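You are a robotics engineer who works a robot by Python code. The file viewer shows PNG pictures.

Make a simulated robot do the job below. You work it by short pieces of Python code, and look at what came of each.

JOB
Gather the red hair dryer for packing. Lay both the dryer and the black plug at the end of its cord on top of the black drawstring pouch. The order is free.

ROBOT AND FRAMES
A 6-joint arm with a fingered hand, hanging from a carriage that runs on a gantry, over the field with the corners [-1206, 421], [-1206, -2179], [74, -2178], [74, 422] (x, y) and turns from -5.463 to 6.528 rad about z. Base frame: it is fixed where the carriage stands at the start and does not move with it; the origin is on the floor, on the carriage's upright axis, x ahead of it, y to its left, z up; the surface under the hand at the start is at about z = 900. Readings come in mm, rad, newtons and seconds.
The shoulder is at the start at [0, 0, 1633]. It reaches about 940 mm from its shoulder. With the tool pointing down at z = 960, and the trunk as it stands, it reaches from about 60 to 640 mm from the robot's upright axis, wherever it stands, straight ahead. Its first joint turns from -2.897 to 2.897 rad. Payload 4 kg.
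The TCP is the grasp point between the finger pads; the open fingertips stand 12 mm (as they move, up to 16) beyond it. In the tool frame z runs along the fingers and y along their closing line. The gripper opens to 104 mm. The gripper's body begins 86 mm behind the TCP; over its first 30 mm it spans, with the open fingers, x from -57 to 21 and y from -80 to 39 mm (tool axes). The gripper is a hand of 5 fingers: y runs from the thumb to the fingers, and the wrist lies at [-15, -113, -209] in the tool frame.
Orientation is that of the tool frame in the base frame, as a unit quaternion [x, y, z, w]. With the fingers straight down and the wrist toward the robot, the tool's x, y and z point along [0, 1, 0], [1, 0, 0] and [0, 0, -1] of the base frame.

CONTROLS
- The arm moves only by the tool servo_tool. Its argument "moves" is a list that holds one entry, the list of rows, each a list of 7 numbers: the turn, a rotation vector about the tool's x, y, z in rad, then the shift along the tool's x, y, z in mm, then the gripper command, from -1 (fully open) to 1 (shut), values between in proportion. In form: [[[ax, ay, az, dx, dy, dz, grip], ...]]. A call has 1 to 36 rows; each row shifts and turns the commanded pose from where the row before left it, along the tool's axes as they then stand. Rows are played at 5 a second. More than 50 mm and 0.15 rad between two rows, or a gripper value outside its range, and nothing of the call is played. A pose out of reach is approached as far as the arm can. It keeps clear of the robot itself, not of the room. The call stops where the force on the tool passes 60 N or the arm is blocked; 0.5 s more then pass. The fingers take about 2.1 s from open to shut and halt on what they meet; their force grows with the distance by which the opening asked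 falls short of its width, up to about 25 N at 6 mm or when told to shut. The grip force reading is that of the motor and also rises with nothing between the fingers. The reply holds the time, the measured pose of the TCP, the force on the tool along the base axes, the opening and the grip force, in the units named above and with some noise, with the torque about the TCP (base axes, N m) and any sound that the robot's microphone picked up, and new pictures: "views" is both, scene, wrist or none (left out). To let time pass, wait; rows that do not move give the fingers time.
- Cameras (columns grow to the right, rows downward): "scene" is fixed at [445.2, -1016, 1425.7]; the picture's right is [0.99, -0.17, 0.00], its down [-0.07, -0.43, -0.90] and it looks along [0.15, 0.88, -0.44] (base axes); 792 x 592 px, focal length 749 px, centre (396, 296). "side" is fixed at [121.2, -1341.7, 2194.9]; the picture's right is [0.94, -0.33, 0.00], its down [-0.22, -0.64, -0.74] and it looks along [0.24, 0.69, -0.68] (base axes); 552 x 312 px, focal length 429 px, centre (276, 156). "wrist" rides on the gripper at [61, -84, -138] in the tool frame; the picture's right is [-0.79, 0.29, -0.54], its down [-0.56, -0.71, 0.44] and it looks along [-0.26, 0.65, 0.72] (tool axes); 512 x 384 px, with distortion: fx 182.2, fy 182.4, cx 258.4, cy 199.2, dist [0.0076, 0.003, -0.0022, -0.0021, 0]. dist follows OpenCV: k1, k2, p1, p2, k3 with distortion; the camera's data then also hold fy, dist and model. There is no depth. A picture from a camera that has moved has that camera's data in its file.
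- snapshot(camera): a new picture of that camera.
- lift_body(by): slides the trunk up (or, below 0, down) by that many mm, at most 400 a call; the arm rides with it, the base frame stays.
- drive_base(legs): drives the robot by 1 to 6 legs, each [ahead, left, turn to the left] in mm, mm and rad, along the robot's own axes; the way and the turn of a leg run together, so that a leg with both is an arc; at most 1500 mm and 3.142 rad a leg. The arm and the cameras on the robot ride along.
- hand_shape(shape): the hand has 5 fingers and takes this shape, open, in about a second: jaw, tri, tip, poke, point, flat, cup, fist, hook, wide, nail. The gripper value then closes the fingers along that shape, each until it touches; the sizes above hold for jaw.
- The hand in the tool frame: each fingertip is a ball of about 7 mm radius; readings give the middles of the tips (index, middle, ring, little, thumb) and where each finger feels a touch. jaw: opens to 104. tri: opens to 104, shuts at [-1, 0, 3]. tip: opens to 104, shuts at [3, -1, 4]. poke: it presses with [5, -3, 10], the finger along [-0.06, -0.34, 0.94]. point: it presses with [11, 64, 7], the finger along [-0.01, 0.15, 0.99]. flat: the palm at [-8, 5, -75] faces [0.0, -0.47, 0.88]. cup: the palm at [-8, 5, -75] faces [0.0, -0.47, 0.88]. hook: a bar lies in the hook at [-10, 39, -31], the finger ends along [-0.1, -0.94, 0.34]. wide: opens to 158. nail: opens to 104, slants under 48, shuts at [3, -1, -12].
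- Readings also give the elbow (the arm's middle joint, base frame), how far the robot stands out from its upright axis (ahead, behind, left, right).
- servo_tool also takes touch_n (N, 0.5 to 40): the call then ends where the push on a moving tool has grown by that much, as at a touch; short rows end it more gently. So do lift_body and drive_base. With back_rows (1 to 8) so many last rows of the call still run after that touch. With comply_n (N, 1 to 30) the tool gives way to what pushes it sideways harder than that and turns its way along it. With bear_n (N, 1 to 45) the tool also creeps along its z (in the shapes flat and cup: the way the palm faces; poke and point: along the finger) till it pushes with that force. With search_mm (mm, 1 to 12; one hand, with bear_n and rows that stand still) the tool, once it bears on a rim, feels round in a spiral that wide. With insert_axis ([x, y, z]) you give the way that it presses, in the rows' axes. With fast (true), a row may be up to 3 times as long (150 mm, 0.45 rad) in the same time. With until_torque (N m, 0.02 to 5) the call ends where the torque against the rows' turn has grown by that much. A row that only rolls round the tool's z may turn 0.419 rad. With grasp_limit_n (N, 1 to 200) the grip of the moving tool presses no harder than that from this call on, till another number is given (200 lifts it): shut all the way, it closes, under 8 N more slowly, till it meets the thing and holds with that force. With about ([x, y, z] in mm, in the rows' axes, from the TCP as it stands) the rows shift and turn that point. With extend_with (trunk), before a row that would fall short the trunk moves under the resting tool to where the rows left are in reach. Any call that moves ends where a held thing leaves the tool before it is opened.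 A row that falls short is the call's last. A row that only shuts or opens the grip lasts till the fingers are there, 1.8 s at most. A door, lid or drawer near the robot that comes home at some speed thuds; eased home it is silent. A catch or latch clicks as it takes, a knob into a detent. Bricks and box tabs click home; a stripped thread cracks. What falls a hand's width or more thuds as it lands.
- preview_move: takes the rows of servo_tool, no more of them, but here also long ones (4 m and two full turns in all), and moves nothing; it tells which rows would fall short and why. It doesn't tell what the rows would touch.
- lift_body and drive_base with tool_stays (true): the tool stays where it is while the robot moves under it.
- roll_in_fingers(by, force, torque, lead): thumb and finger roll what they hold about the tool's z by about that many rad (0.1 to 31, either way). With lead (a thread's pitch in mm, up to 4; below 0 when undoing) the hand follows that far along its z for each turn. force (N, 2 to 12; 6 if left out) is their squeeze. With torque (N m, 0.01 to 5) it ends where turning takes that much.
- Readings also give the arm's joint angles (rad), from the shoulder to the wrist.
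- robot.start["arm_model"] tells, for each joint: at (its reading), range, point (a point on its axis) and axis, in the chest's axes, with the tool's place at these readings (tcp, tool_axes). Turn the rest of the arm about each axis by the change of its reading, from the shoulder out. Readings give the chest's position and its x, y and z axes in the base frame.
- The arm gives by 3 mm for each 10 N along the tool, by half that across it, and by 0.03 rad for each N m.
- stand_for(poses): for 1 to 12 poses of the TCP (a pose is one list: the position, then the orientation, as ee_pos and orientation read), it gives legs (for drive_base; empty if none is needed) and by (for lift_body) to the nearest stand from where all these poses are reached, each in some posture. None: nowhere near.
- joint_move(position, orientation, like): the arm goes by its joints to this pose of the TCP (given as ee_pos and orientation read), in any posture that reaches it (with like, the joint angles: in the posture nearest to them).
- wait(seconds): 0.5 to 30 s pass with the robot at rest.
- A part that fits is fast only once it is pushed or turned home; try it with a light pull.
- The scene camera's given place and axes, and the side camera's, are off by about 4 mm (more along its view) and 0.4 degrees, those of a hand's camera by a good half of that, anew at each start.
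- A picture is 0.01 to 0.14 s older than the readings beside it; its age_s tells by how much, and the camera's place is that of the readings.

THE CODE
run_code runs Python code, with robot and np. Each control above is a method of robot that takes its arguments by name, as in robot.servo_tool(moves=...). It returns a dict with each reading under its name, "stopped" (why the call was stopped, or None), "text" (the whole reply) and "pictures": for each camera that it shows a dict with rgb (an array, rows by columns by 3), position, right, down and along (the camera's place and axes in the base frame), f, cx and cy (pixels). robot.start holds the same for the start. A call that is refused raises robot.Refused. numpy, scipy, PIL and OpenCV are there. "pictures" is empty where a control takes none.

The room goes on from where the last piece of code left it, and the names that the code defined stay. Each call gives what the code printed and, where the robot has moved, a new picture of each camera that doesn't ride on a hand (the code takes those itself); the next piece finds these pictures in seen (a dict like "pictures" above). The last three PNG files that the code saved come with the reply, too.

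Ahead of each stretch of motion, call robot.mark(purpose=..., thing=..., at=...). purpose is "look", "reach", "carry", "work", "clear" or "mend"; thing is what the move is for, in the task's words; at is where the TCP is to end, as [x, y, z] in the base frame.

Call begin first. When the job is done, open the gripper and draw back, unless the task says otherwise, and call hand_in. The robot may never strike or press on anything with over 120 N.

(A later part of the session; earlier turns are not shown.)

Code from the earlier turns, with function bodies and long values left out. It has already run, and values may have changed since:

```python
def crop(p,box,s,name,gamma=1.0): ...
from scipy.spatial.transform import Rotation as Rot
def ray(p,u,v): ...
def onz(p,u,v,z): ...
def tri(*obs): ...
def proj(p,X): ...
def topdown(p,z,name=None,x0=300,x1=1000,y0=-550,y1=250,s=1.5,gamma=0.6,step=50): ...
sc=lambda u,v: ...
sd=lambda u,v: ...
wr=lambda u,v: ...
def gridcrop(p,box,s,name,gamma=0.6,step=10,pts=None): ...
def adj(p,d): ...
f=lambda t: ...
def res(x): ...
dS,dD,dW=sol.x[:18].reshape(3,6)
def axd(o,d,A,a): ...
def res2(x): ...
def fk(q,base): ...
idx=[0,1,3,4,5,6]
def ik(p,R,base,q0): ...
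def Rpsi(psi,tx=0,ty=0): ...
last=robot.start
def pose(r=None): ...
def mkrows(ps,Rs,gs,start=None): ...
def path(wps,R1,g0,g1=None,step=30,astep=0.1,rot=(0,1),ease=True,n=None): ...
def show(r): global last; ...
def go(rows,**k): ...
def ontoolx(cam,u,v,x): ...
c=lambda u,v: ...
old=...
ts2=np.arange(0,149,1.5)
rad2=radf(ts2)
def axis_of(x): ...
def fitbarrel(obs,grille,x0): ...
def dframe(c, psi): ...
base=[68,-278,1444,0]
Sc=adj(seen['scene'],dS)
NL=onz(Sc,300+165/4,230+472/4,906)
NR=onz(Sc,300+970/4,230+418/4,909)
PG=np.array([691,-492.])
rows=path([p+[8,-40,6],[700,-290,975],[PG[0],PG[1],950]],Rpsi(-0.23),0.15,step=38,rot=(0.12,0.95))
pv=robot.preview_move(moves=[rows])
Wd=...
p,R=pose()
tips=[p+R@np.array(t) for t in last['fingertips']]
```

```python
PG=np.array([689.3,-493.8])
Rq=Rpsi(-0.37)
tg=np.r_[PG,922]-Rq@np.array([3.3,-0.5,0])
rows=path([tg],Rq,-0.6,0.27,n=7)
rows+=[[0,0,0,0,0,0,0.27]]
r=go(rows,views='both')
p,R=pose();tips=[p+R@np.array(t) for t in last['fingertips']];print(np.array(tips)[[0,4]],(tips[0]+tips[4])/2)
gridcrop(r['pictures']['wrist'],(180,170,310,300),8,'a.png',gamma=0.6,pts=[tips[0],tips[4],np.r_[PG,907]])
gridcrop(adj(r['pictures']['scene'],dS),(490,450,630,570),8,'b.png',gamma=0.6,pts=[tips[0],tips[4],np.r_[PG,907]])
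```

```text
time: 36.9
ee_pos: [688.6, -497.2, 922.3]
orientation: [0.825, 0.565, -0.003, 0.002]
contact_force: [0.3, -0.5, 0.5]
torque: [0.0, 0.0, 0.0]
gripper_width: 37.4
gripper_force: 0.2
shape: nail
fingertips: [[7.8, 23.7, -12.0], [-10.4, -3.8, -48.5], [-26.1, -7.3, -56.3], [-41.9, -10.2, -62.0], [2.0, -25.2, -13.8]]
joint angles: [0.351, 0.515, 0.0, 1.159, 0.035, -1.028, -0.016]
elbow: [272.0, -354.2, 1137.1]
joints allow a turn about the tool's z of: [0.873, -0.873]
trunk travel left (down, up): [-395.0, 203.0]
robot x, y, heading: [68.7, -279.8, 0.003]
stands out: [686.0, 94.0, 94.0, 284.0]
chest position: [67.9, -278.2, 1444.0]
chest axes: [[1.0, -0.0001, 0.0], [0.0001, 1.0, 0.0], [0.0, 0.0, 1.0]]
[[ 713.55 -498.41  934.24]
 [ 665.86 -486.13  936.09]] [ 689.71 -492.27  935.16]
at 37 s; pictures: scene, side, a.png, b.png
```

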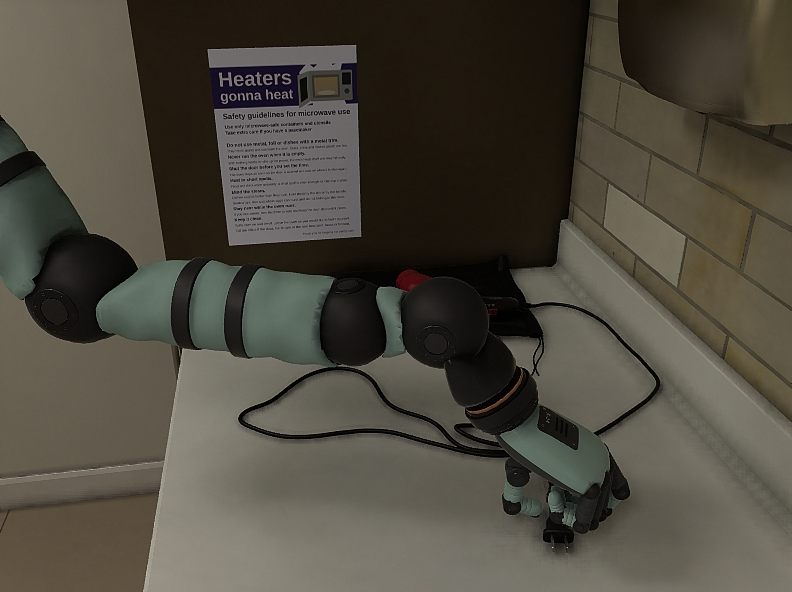

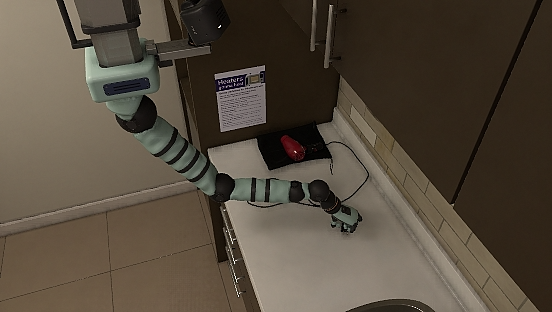

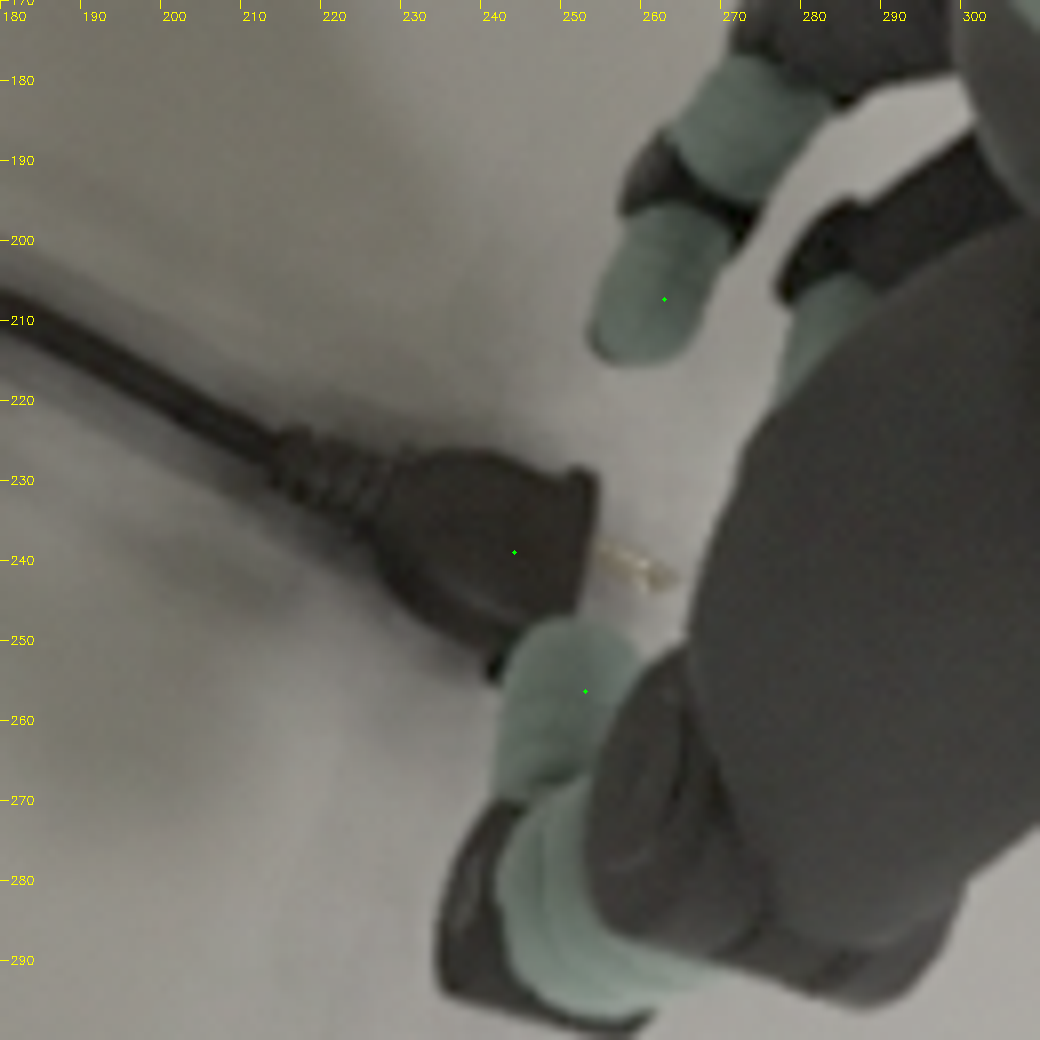

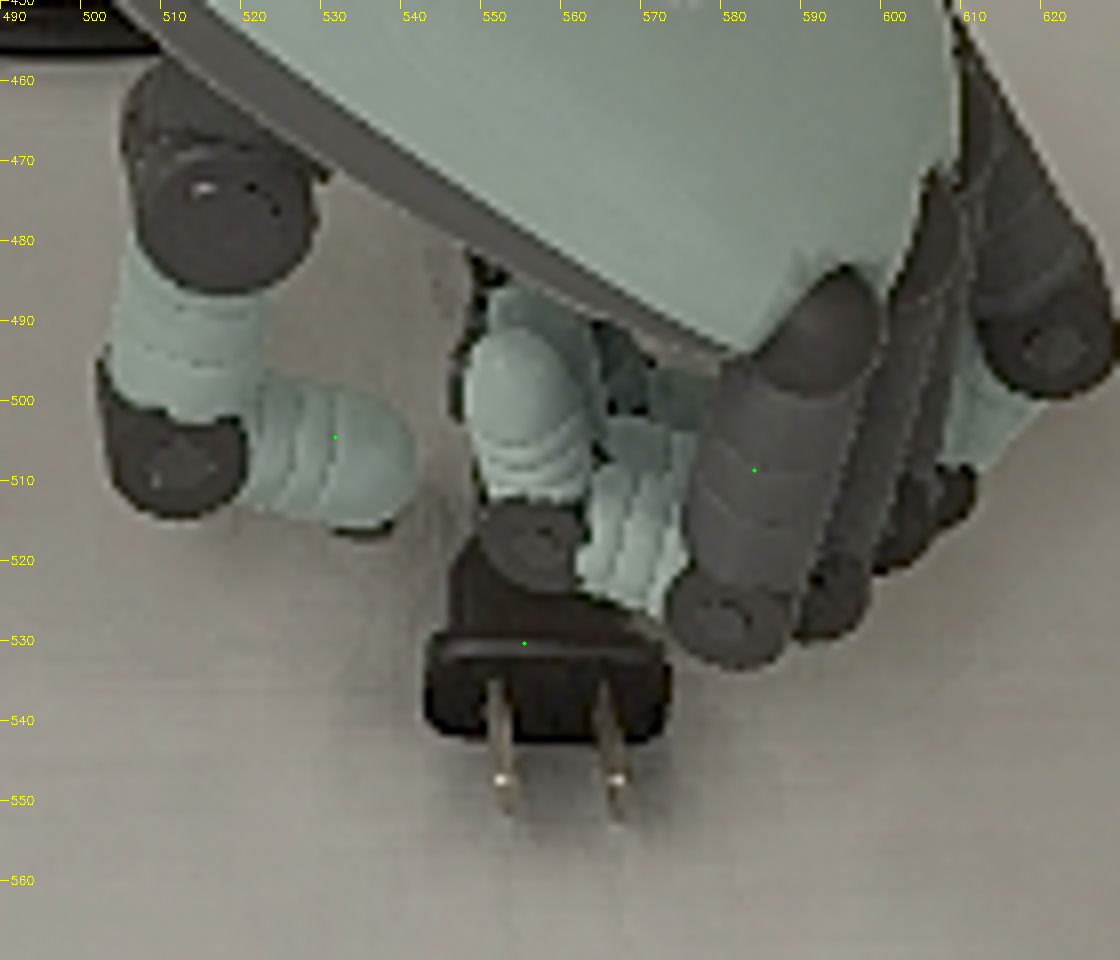

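```python
p,R=pose()
rows=path([p+[-0.5,-1.2,-23]],R,0.27,n=4)
r=go(rows)
r=go([[0,0,0,0,0,0,0.27]]*2,bear_n=3,views='both')
p,R=pose();tips=[p+R@np.array(t) for t in last['fingertips']];print(np.array(tips)[[0,4]],(tips[0]+tips[4])/2)
gridcrop(r['pictures']['wrist'],(190,170,310,290),8,'a.png',gamma=0.6)
```

```text
time: 38.3
ee_pos: [688.2, -497.1, 897.8]
orientation: [0.825, 0.565, -0.003, 0.001]
contact_force: [0.2, -0.4, -0.3]
torque: [0.02, -0.01, -0.02]
gripper_width: 37.0
gripper_force: 0.1
shape: nail
fingertips: [[9.0, 25.4, -11.8], [-9.9, -4.0, -47.5], [-25.7, -6.8, -54.5], [-41.9, -10.2, -62.0], [-0.6, -27.4, -11.8]]
joint angles: [0.353, 0.518, 0.0, 1.077, 0.03, -0.951, -0.012]
elbow: [272.4, -353.4, 1137.1]
joints allow a turn about the tool's z of: [0.873, -0.698]
trunk travel left (down, up): [-395.0, 203.0]
robot x, y, heading: [68.7, -279.8, 0.003]
stands out: [687.0, 94.0, 94.0, 284.0]
chest position: [67.9, -278.2, 1444.0]
chest axes: [[1.0, -0.0001, 0.0], [0.0001, 1.0, 0.0], [0.0, 0.0, 1.0]]
time: 39.0
ee_pos: [688.1, -496.9, 897.1]
orientation: [0.825, 0.565, -0.003, 0.001]
contact_force: [-0.5, 0.2, 0.0]
mean force: [-0.11, -0.08, 0.26]
torque: [0.01, -0.01, 0.0]
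gripper_width: 37.0
gripper_force: 0.1
shape: nail
fingertips: [[9.0, 25.4, -11.8], [-9.9, -4.0, -47.5], [-25.7, -6.8, -54.5], [-41.9, -10.2, -62.0], [-0.6, -27.4, -11.8]]
joint angles: [0.353, 0.518, 0.0, 1.072, 0.028, -0.946, -0.012]
elbow: [272.4, -353.4, 1137.1]
joints allow a turn about the tool's z of: [0.873, -0.698]
trunk travel left (down, up): [-395.0, 203.0]
robot x, y, heading: [68.7, -279.8, 0.003]
stands out: [687.0, 95.0, 94.0, 284.0]
chest position: [67.9, -278.2, 1444.0]
chest axes: [[1.0, -0.0001, 0.0], [0.0001, 1.0, 0.0], [0.0, 0.0, 1.0]]
[[ 715.08 -497.63  908.8 ]
 [ 662.38 -487.5   908.95]] [ 688.73 -492.56  908.88]
at 39 s; pictures: scene, side, a.png
```

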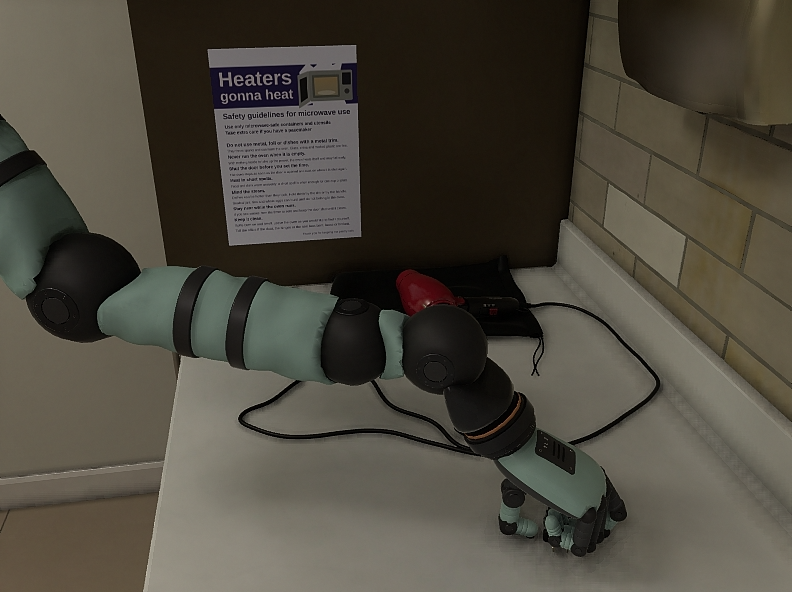

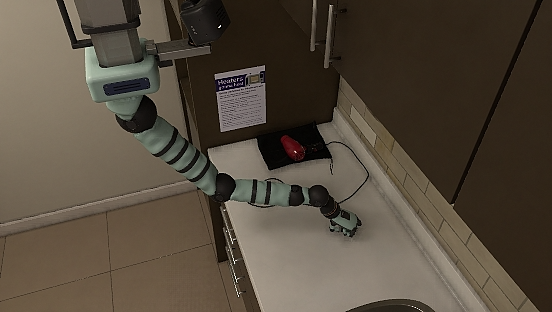

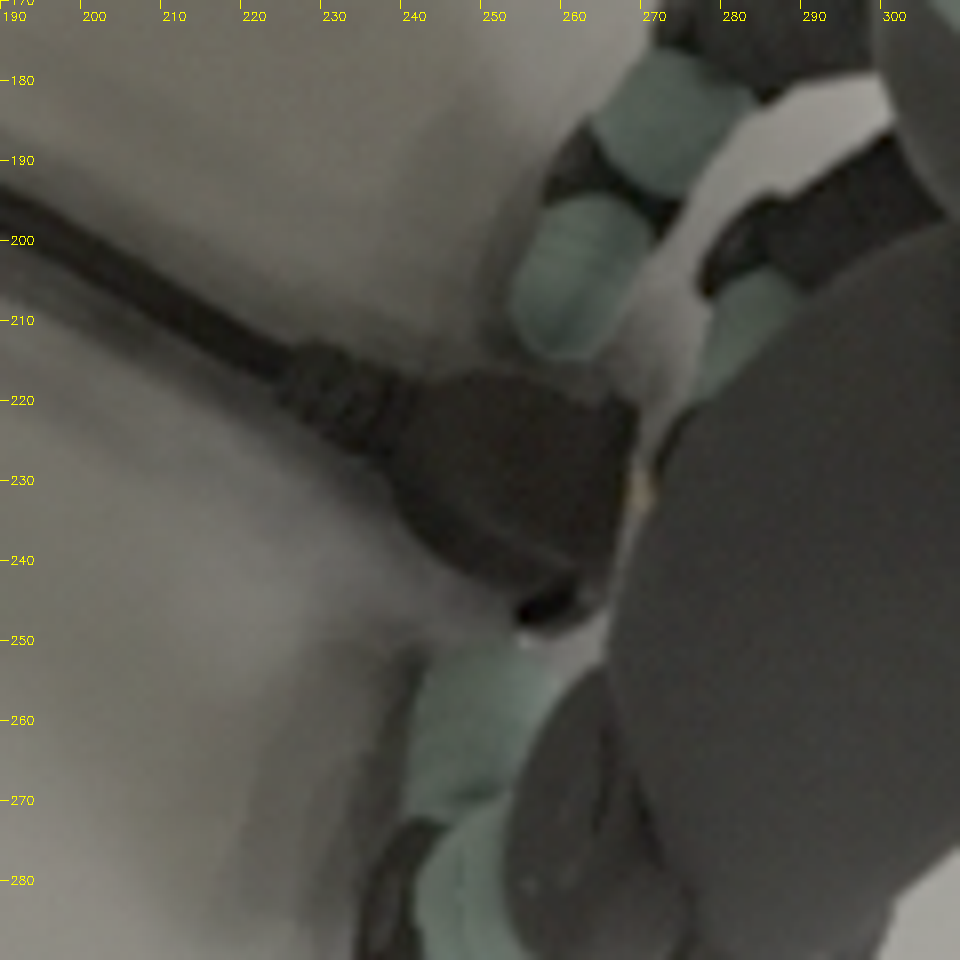

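```python
r=go([[0,0,0,0,0,0,0.27]]*4+[[0,0,0,0,0,0,1]]*2,bear_n=3,grasp_limit_n=5,views='both')
p,R=pose();tips=[p+R@np.array(t) for t in last['fingertips']];print(np.array(tips)[[0,4]],(tips[0]+tips[4])/2)
gridcrop(r['pictures']['wrist'],(190,170,310,290),8,'a.png',gamma=0.6)
```

```text
time: 40.7
ee_pos: [688.5, -497.9, 893.8]
orientation: [0.825, 0.564, -0.002, 0.002]
contact_force: [-1.2, 0.2, 3.5]
mean force: [-0.3, 0.14, 2.34]
torque: [0.0, 0.0, -0.03]
gripper_width: 26.0
gripper_force: 5.4
shape: nail
fingertips: [[8.4, 18.0, -11.6], [-9.9, -4.0, -47.5], [-25.7, -6.8, -54.5], [-41.9, -10.2, -62.0], [0.8, -21.7, -13.2]]
touch: [[8.9, 12.9, -8.9], -, -, -, [4.4, -16.6, -7.8]]
joint angles: [0.353, 0.52, 0.0, 1.063, 0.026, -0.937, -0.01]
elbow: [273.6, -352.9, 1136.5]
joints allow a turn about the tool's z of: [0.873, -0.698]
trunk travel left (down, up): [-395.0, 203.0]
robot x, y, heading: [68.7, -279.8, 0.003]
stands out: [683.0, 94.0, 94.0, 284.0]
chest position: [68.0, -278.2, 1444.0]
chest axes: [[1.0, -0.0001, 0.0002], [0.0001, 1.0, 0.0], [-0.0002, 0.0, 1.0]]
[[ 708.33 -496.54  905.37]
 [ 668.58 -489.2   906.97]] [ 688.46 -492.87  906.17]
at 41 s; pictures: scene, side, a.png
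```

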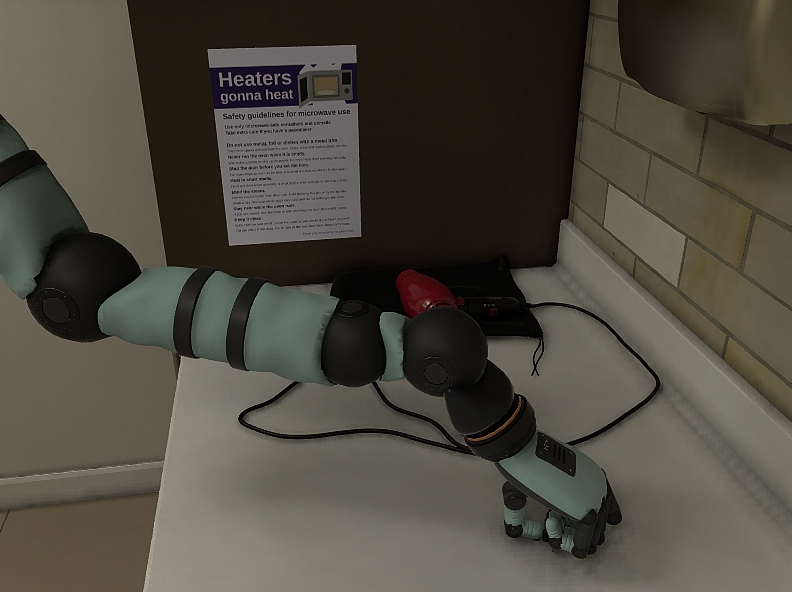

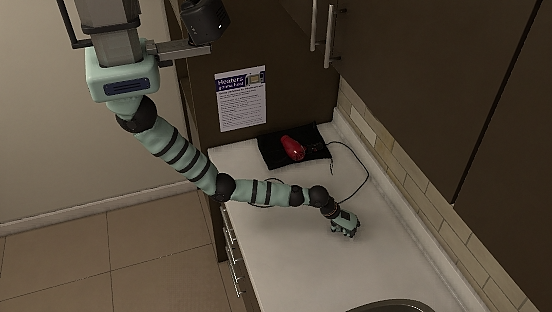

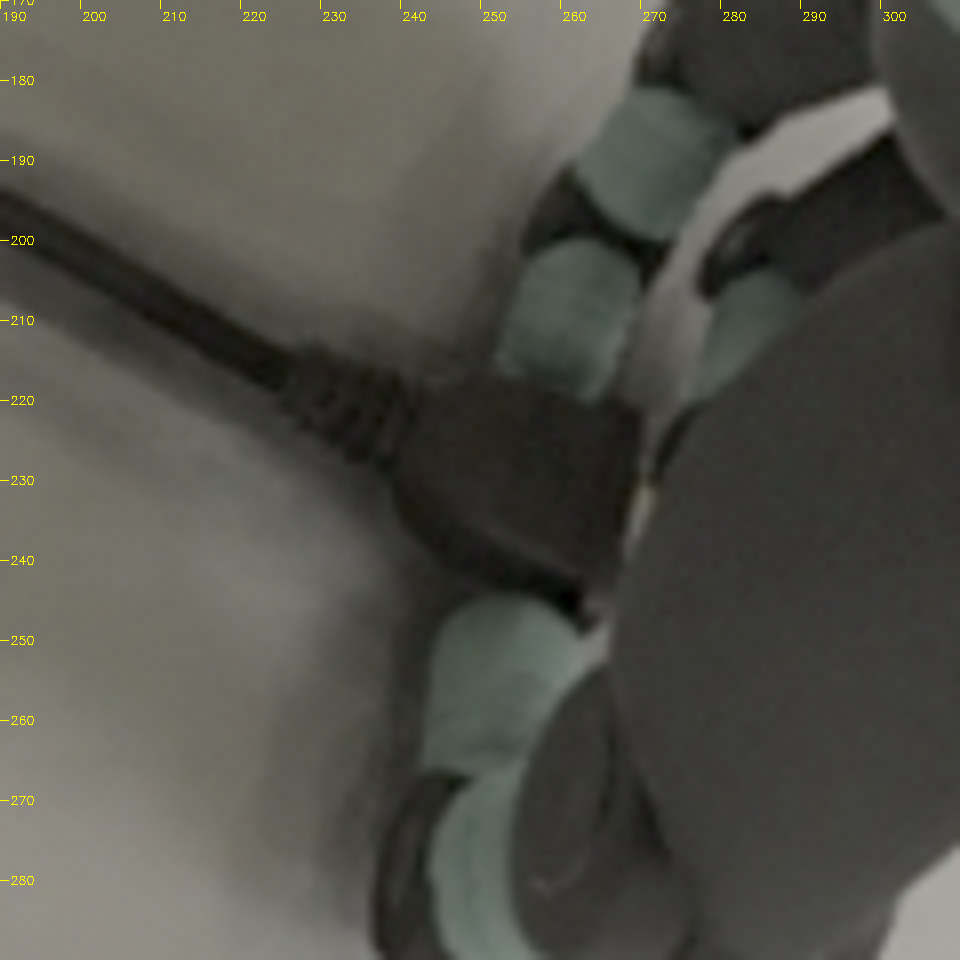

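```python
robot.mark(purpose='carry',thing='black plug',at=[580,-5,905])
r=go([[0,0,0,0,0,0,1],[0,0,0,0,0,-3,1]]+[[0,0,0,0,0,-8,1]]*5,views='both')
gridcrop(r['pictures']['wrist'],(170,160,310,290),7,'a.png',gamma=0.6)
De=adj(robot.snapshot(camera='side')['pictures']['side'],dD)
topdown(De,910,'b.png',450,950,-320,180,2.2,gamma=0.5)
```

```text
time: 42.5
ee_pos: [686.2, -498.2, 936.8]
orientation: [0.826, 0.564, -0.003, 0.001]
contact_force: [-0.4, 0.7, 0.1]
torque: [-0.04, 0.0, 0.0]
gripper_width: 22.8
gripper_force: 5.1
shape: nail
fingertips: [[7.5, 16.5, -11.1], [-9.9, -4.3, -56.5], [-27.2, -6.1, -63.3], [-40.9, -9.7, -69.2], [0.6, -20.3, -13.6]]
touch: [[6.5, 11.5, -12.8], -, -, -, [1.3, -14.9, -13.2]]
joint angles: [0.353, 0.511, 0.0, 1.208, 0.037, -1.073, -0.019]
elbow: [270.6, -355.6, 1136.1]
joints allow a turn about the tool's z of: [1.047, -0.873]
trunk travel left (down, up): [-395.0, 203.0]
robot x, y, heading: [68.7, -279.8, 0.003]
stands out: [680.0, 94.0, 94.0, 284.0]
chest position: [67.9, -278.1, 1443.9]
chest axes: [[1.0, -0.0001, 0.0], [0.0001, 1.0, 0.0001], [0.0, -0.0001, 1.0]]
at 43 s; pictures: scene, side, a.png, b.png
```

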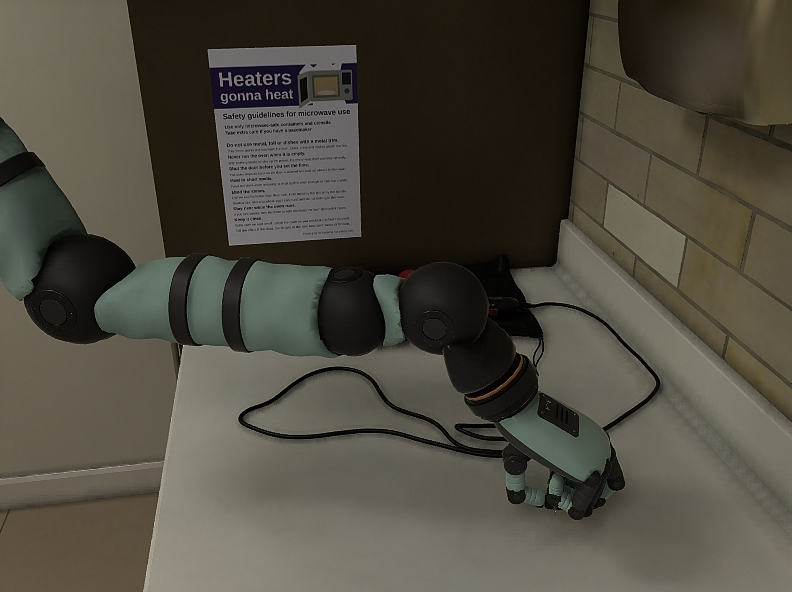

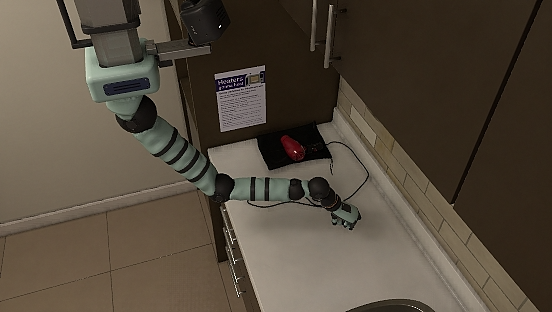

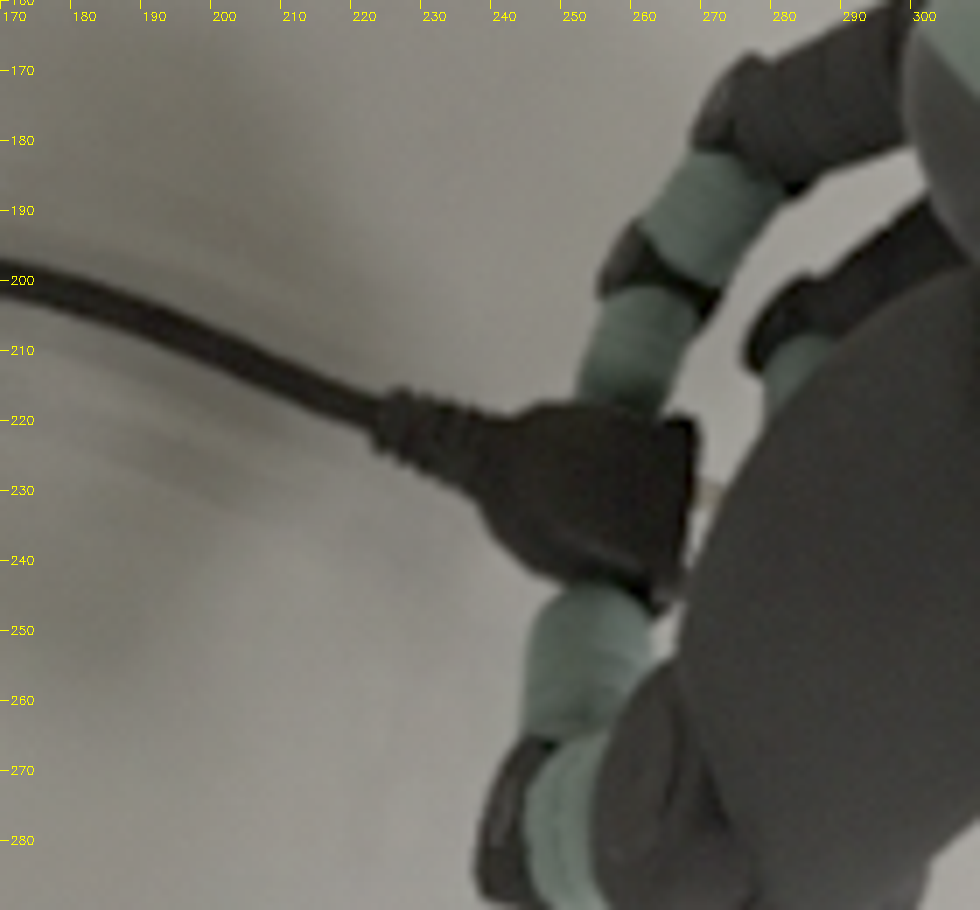

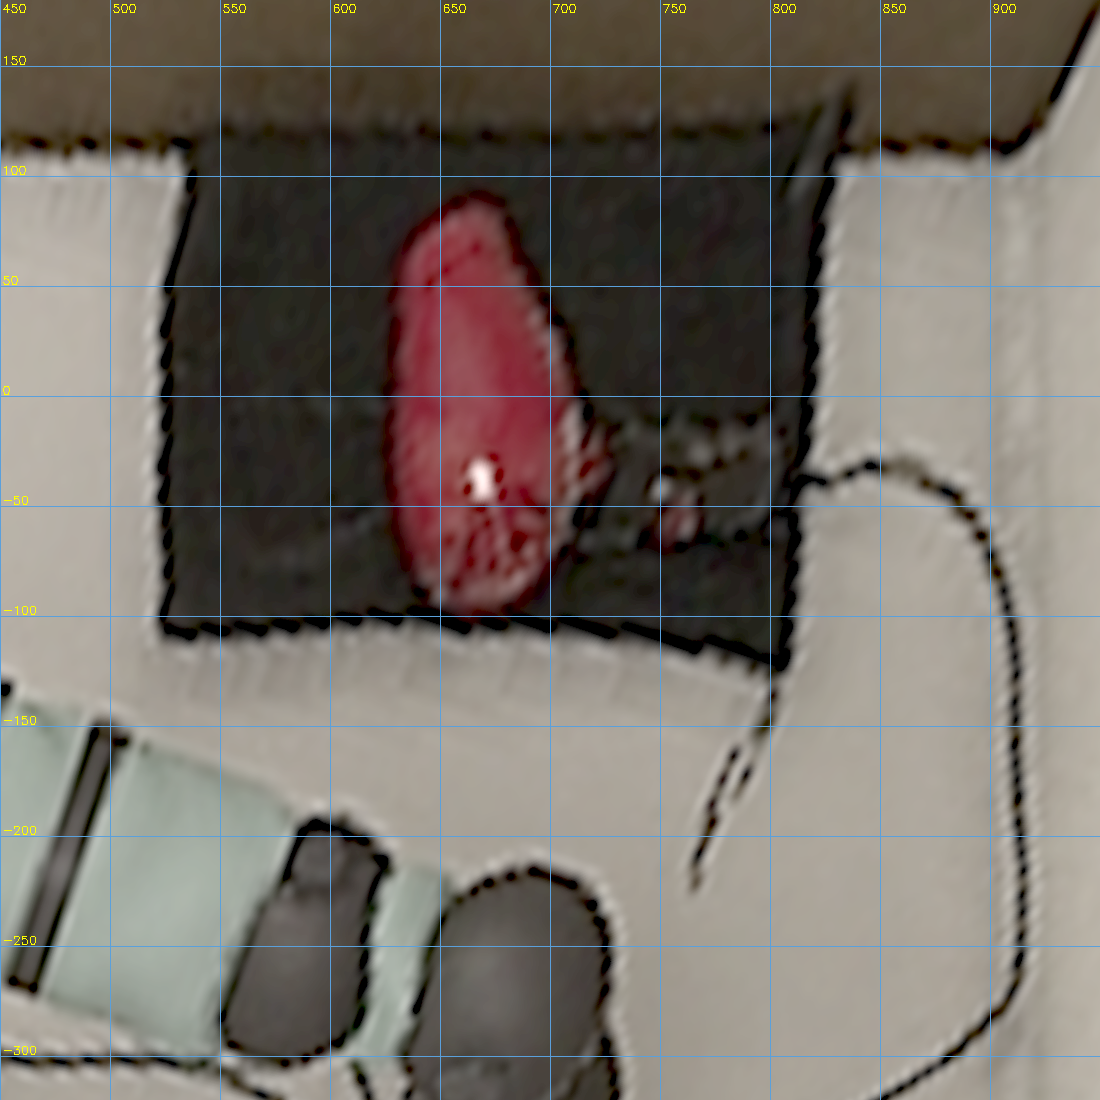

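```python
Rh=Rpsi(1.3,0,-0.15)
robot.mark(purpose='carry',thing='black plug',at=[570,-10,903])
rows=path([[685,-400,995],[650,-230,1010],[590,-70,990],[568,-8,955]],Rh,1,step=28,astep=0.11,rot=(0,0.9))
print(len(rows))
pv=robot.preview_move(moves=[rows]);print(pv['text'])
if 'every row is in reach' in pv['text']:
    r=go(rows,views='both')
    crop(r['pictures']['scene'],(200,200,620,500),3,'a.png',0.55)
    crop(r['pictures']['wrist'],(0,0,512,384),2,'b.png',0.5)
```

```text
24
would fall short: row 18 (row 18: joint 4 at its end (1 is at the shoulder); short by 12.0 mm and 0.052 rad; another posture of the arm reaches the last pose; with extend_with the robot looks for a place from which the rows are in reach)
fingertips at the last pose, as now bent (base frame): [[566.0, 11.0, 965.0], [570.0, -12.0, 1012.0], [584.0, -18.0, 1022.0], [597.0, -24.0, 1029.0], [562.0, -27.0, 968.0]]
at 43 s; pictures: scene, side
```

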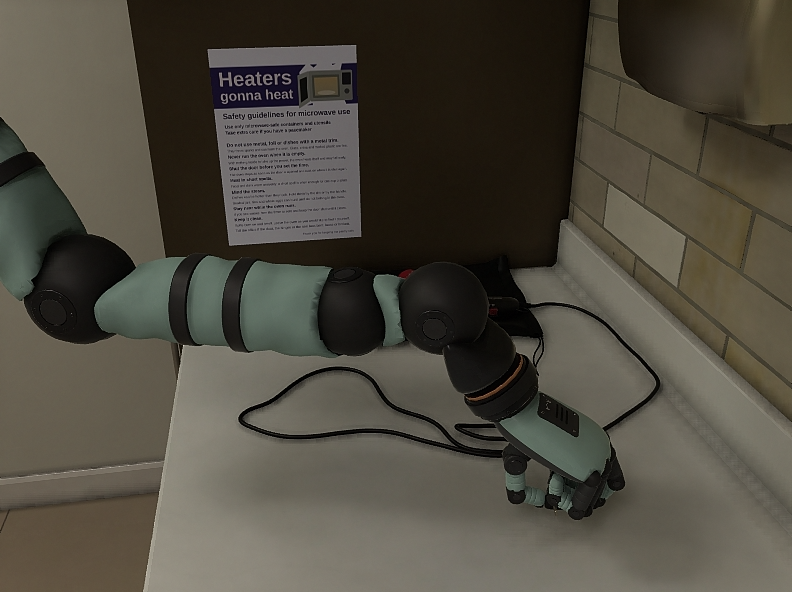

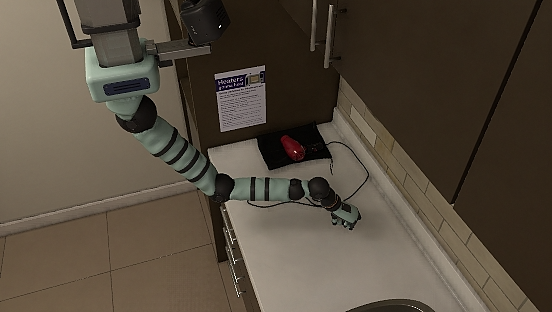

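```python
def simrows(rows):
    p,R=pose();q=np.array(last['joint angles']);out=[]
    for w in rows:
        p=p+R@np.array(w[3:6]);R=R@Rot.from_rotvec(w[:3]).as_matrix();q,e=ik(p,R,base,q);out.append(np.r_[p,q[idx],e])
    return np.array(out)
for psi,ty in ((1.3,-0.15),(1.2,-0.15),(1.15,-0.2)):
    rows=path([[680,-400,975],[640,-230,980],[580,-80,965],[568,-8,945]],Rpsi(psi,0,ty),1,step=28,astep=0.11,rot=(0,1))
    o=simrows(rows);print(psi,ty,o[:,6].min(),o[:,-1].max(),o[-1])
    print(robot.preview_move(moves=[rows])['text'].split('\n')[0])
    print(ik(np.array([568,-8,897.]),Rpsi(psi,0,ty),base,last['joint angles']))
```

```text
1.3 -0.15 -1.3064663704685253 8.836430989177988e-12 [568.    -8.   945.    -0.2    0.47   1.34  -1.22  -1.03   0.13   0.  ]
every row is in reach
(array([-0.21,  0.42,  0.  ,  1.24, -1.  , -0.97, -0.12]), np.float64(2.9159127419383424e-13))
1.2 -0.15 -1.2141168349193112 2.3865190493053667e-12 [568.    -8.   945.    -0.22   0.43   1.41  -1.12  -1.07   0.15   0.  ]
every row is in reach
(array([-0.24,  0.38,  0.  ,  1.31, -0.89, -0.99, -0.1 ]), np.float64(2.6089298277077765e-11))
1.15 -0.2 -1.062011511356166 1.6966799543440118e-11 [568.    -8.   945.    -0.25   0.37   1.49  -0.96  -1.1    0.06   0.  ]
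every row is in reach
(array([-0.28,  0.32,  0.  ,  1.39, -0.74, -1.01, -0.17]), np.float64(3.2252909073228414e-13))
at 43 s; pictures: scene, side
```

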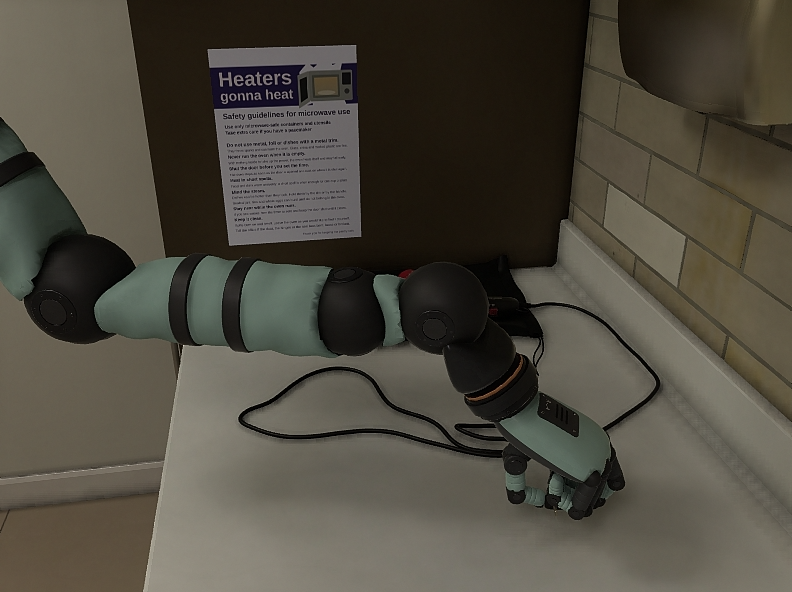

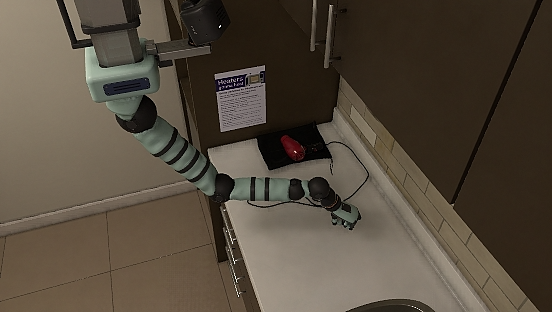

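```python
rows=path([[680,-400,975],[640,-230,980],[580,-80,965],[568,-8,945]],Rh,1,step=28,astep=0.11,rot=(0,1))
r=go(rows,views='both')
crop(r['pictures']['scene'],(200,200,620,500),3,'a.png',0.55)
crop(r['pictures']['wrist'],(0,0,512,384),2,'b.png',0.5)
```

```text
time: 47.8
ee_pos: [570.1, -7.0, 942.7]
orientation: [0.135, 0.988, -0.011, 0.076]
contact_force: [0.7, 0.5, -0.6]
torque: [-0.02, -0.03, 0.0]
gripper_width: 21.9
gripper_force: 5.0
shape: nail
fingertips: [[6.6, 16.2, -11.6], [-9.8, -2.7, -57.0], [-27.5, -4.6, -65.7], [-42.8, -8.1, -69.7], [-0.5, -20.1, -13.1]]
touch: [[6.3, 11.5, -11.2], -, -, -, [0.6, -15.8, -12.9]]
joint angles: [-0.204, 0.468, 0.0, 1.333, -1.187, -1.028, 0.099]
elbow: [267.3, -235.4, 1129.9]
joints allow a turn about the tool's z of: [0.524, -0.873]
trunk travel left (down, up): [-395.0, 203.0]
robot x, y, heading: [68.7, -279.8, 0.003]
stands out: [554.0, 94.0, 334.0, 101.0]
chest position: [67.8, -278.2, 1443.9]
chest axes: [[1.0, -0.0001, 0.0], [0.0001, 1.0, -0.0001], [0.0, 0.0001, 1.0]]
at 48 s; pictures: scene, side, a.png, b.png
```

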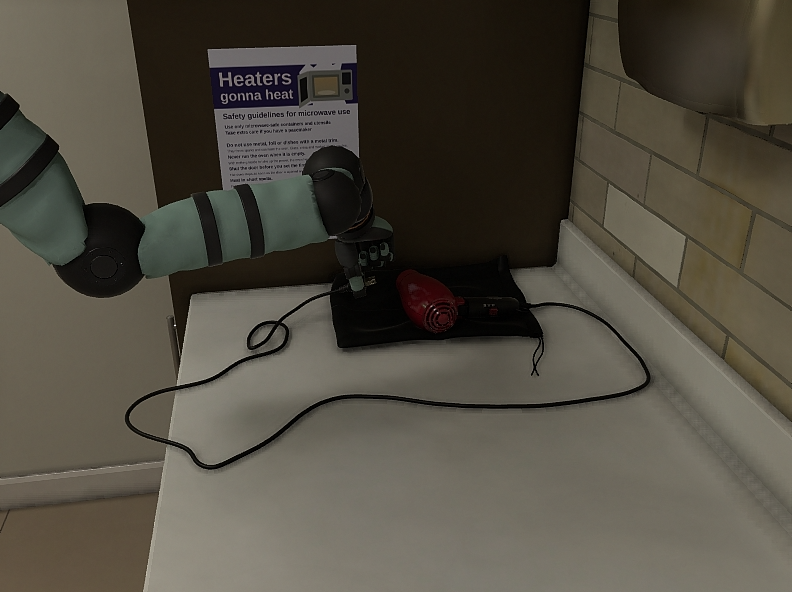

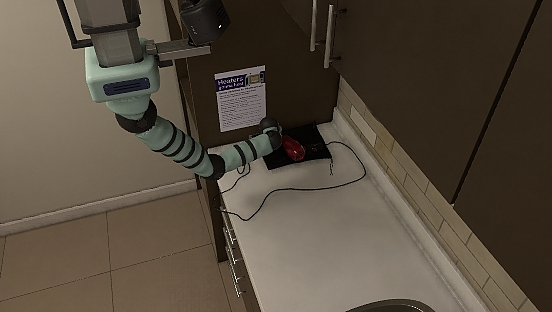

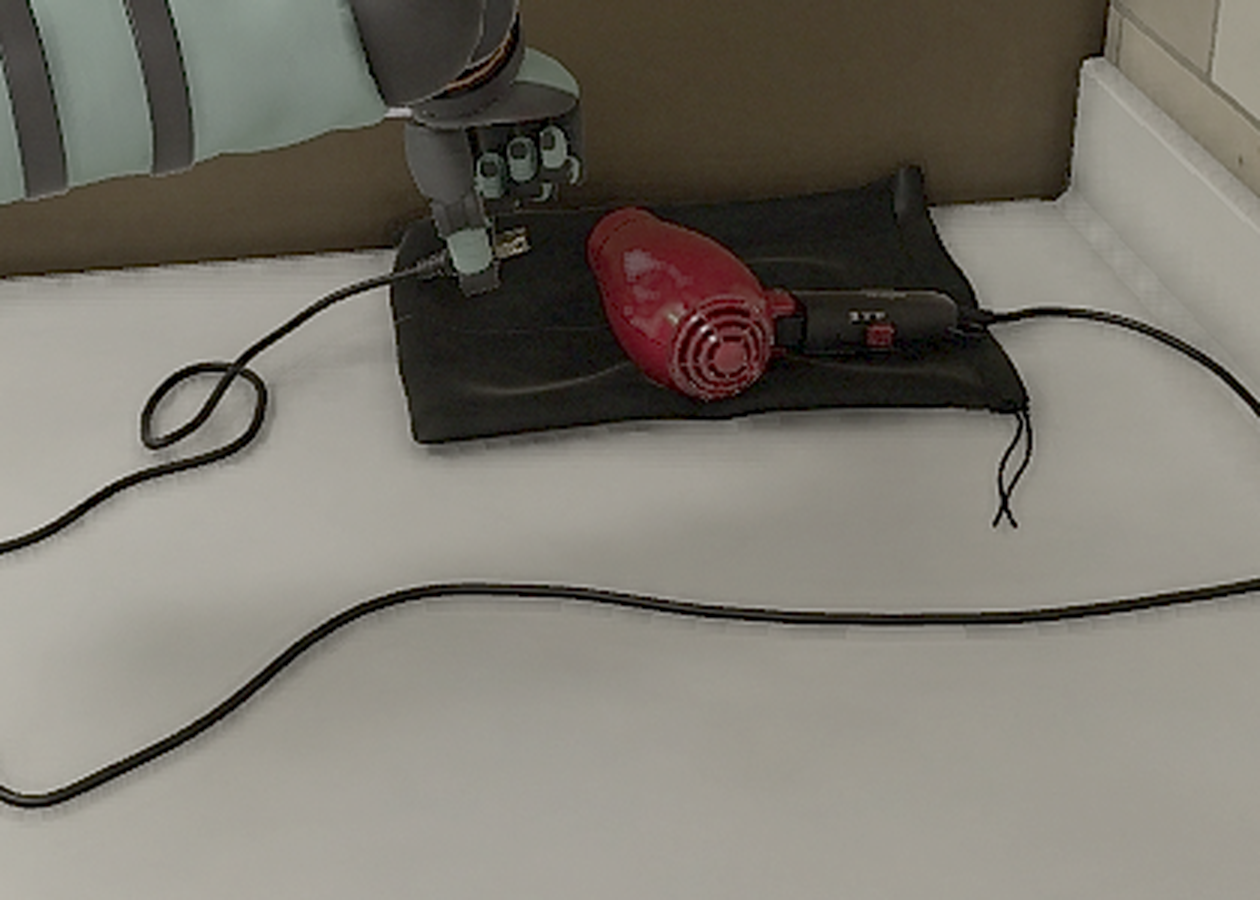

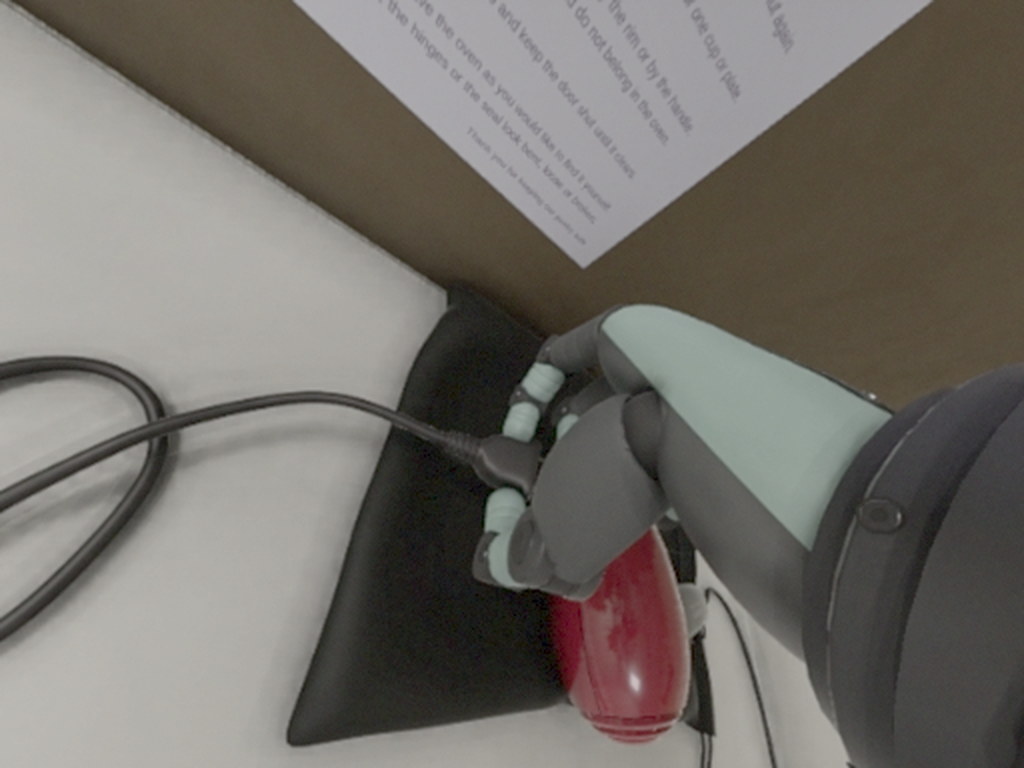

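```python
Se=adj(r['pictures']['scene'],dS);We=r['pictures']['wrist']
c=lambda u,v:(200+u/3,200+v/3)
obs=[(Se,[c(587,245),c(600,290),c(620,340),c(650,378),c(700,400),c(630,208),c(680,225),c(720,248),c(755,278)],1),
(We,[(276,305),(278,328),(287,352),(331,270),(340,295),(345.5,325),(343,352)],1)]
xc,fu=fitbarrel(obs,[(Se,c(729,354))],[675,-105,936,0.2,0]);print(xc,fu)
A3=xc[:3];ax3=axis_of(xc)
hand=[([-48,12,-48],9),([-44,-7,-50],9),([-29,20,-38],9),([-27,-3,-42],9),([-10,22,-32],9),([-10,-2,-38],9),([-50,15,-78],11),([10,50,-40],10),([8,36,-18],9),([7,22,-12],8),([0,-26,-13],8),([0,-45,-18],10),([-24,-2,-13],3)]
def clear(p_,R_):
    C=A3+ts2[:,None]*ax3
    return np.array([np.min(np.linalg.norm(C-(p_+R_@np.array(h_,float)),axis=1)-rad2)-r_ for h_,r_ in hand])
for psi in (1.3,1.6,1.8):
  for ty in (-0.15,-0.28):
    for xy in ((572,0),(580,5)):
        R_=Rpsi(psi,0,ty);p_=np.r_[xy,897.];q,e=ik(p_,R_,base,last['joint angles'])
        print(psi,ty,xy,'grip pt',(p_+R_@[3,-2,-12]).round(0),'clear',clear(p_,R_).min().round(1),clear(p_,R_).argmin(),q[idx],round(e,1))
topdown(Se,903,'a.png',200,950,-450,150,1.5,gamma=0.5)
```

```text
[ 666.89 -106.5   937.29    0.16   -0.03] [-0.14 -0.08  0.    0.51  0.27  0.23  1.57  0.67  1.79  1.21  1.47 -0.43  0.3   0.33 -0.91 -3.17 -0.13  2.31]
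1.3 -0.15 (572, 0) grip pt [567.  -1. 908.] clear 4.0 0 [-0.23  0.44  1.22 -0.97 -0.96 -0.13] 0.0
1.3 -0.15 (580, 5) grip pt [575.   4. 908.] clear -2.3 0 [-0.24  0.46  1.18 -0.94 -0.95 -0.16] 0.0
1.3 -0.28 (572, 0) grip pt [565.  -0. 908.] clear 12.7 0 [-0.28  0.34  1.35 -0.78 -0.97 -0.31] 0.0
1.3 -0.28 (580, 5) grip pt [573.   5. 908.] clear 6.4 0 [-0.29  0.36  1.32 -0.76 -0.96 -0.33] 0.0
1.6 -0.15 (572, 0) grip pt [567.  -2. 908.] clear 7.3 0 [-0.18  0.58  0.96 -1.19 -0.9  -0.29] 0.0
1.6 -0.15 (580, 5) grip pt [575.   3. 908.] clear 1.0 0 [-0.19  0.61  0.91 -1.15 -0.89 -0.32] 0.0
1.6 -0.28 (572, 0) grip pt [566.  -2. 908.] clear 16.0 0 [-0.2   0.47  1.15 -1.1  -0.9  -0.38] 0.0
1.6 -0.28 (580, 5) grip pt [574.   3. 908.] clear 9.8 0 [-0.2   0.5   1.1  -1.07 -0.89 -0.41] 0.0
1.8 -0.15 (572, 0) grip pt [568.  -3. 908.] clear 9.4 1 [-0.17  0.71  0.72 -1.26 -0.88 -0.47] 0.0
1.8 -0.15 (580, 5) grip pt [576.   2. 908.] clear 3.0 1 [-0.18  0.74  0.65 -1.21 -0.87 -0.52] 0.0
1.8 -0.28 (572, 0) grip pt [566.  -3. 908.] clear 17.7 1 [-0.17  0.58  0.95 -1.24 -0.86 -0.5 ] 0.0
1.8 -0.28 (580, 5) grip pt [574.   2. 908.] clear 11.2 1 [-0.18  0.61  0.9  -1.2  -0.85 -0.54] 0.0
at 48 s; pictures: a.png
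```

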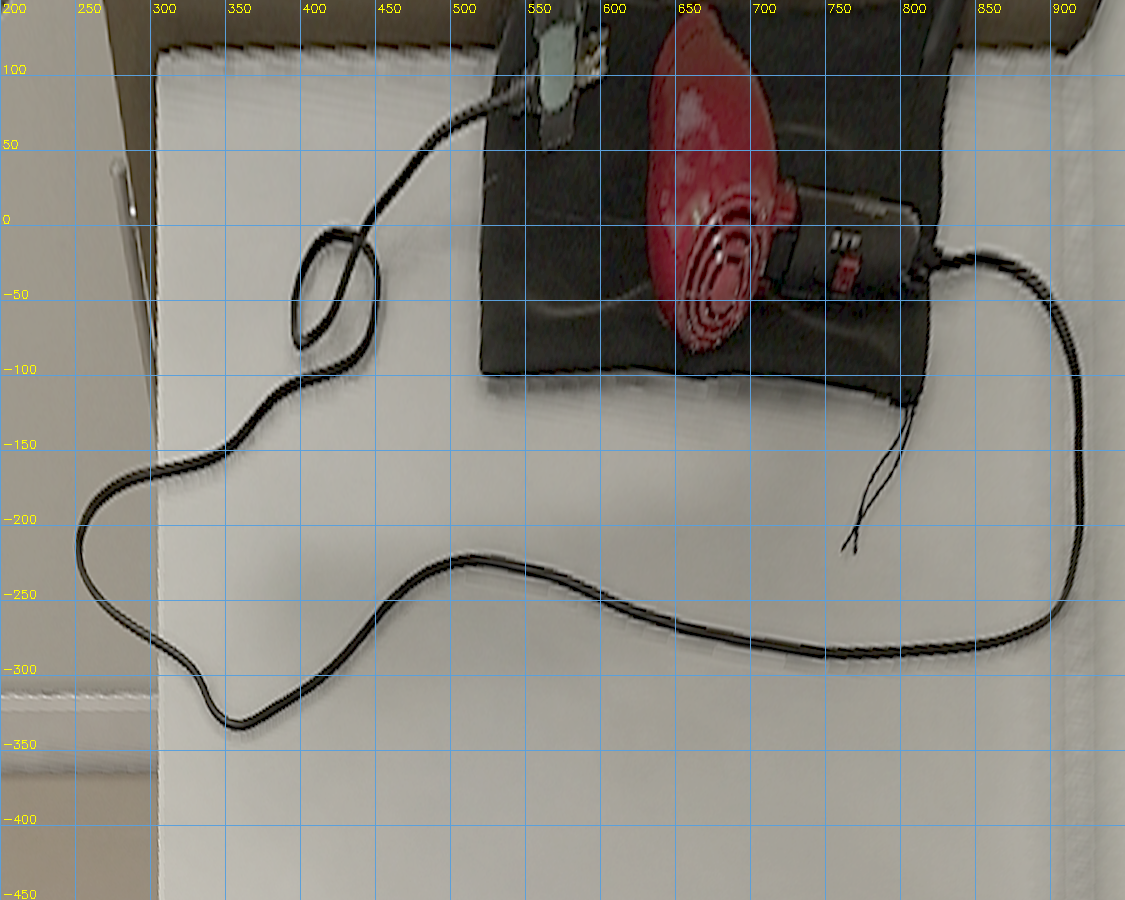

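```python
Rl=Rpsi(1.8,0,-0.26)
robot.mark(purpose='carry',thing='black plug',at=[582,8,902])
rows=path([[582,8,920]],Rl,1,step=8,astep=0.08)
pv=robot.preview_move(moves=[rows]);print(pv['text'])
if 'every row is in reach' in pv['text']:
    r=go(rows,views='both')
    crop(r['pictures']['scene'],(100,200,560,500),3,'a.png',0.55)
    crop(r['pictures']['wrist'],(0,0,512,384),2,'b.png',0.5)
```

```text
every row is in reach
fingertips at the last pose, as now bent (base frame): [[568.0, 21.0, 931.0], [577.0, 3.0, 979.0], [592.0, 5.0, 991.0], [606.0, 5.0, 1000.0], [583.0, -14.0, 934.0]]
time: 49.9
ee_pos: [580.9, 8.6, 921.8]
orientation: [-0.113, 0.985, 0.017, 0.129]
contact_force: [0.2, 0.2, -0.2]
torque: [-0.01, 0.06, 0.0]
gripper_width: 22.0
gripper_force: 4.8
shape: nail
fingertips: [[6.6, 16.2, -11.6], [-9.8, -2.7, -57.0], [-27.5, -4.6, -65.7], [-42.8, -8.1, -69.7], [0.7, -21.2, -13.0]]
touch: [[6.2, 10.2, -10.8], -, -, -, [0.9, -15.9, -12.8]]
joint angles: [-0.178, 0.644, 0.0, 0.92, -1.288, -0.874, -0.424]
elbow: [321.6, -234.0, 1166.2]
joints allow a turn about the tool's z of: [3.142, -0.524]
trunk travel left (down, up): [-395.0, 203.0]
robot x, y, heading: [68.7, -279.8, 0.003]
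stands out: [553.0, 94.0, 342.0, 101.0]
chest position: [67.9, -278.2, 1444.0]
chest axes: [[1.0, -0.0001, 0.0001], [0.0001, 1.0, 0.0], [-0.0001, 0.0, 1.0]]
at 50 s; pictures: scene, side, a.png, b.png
```

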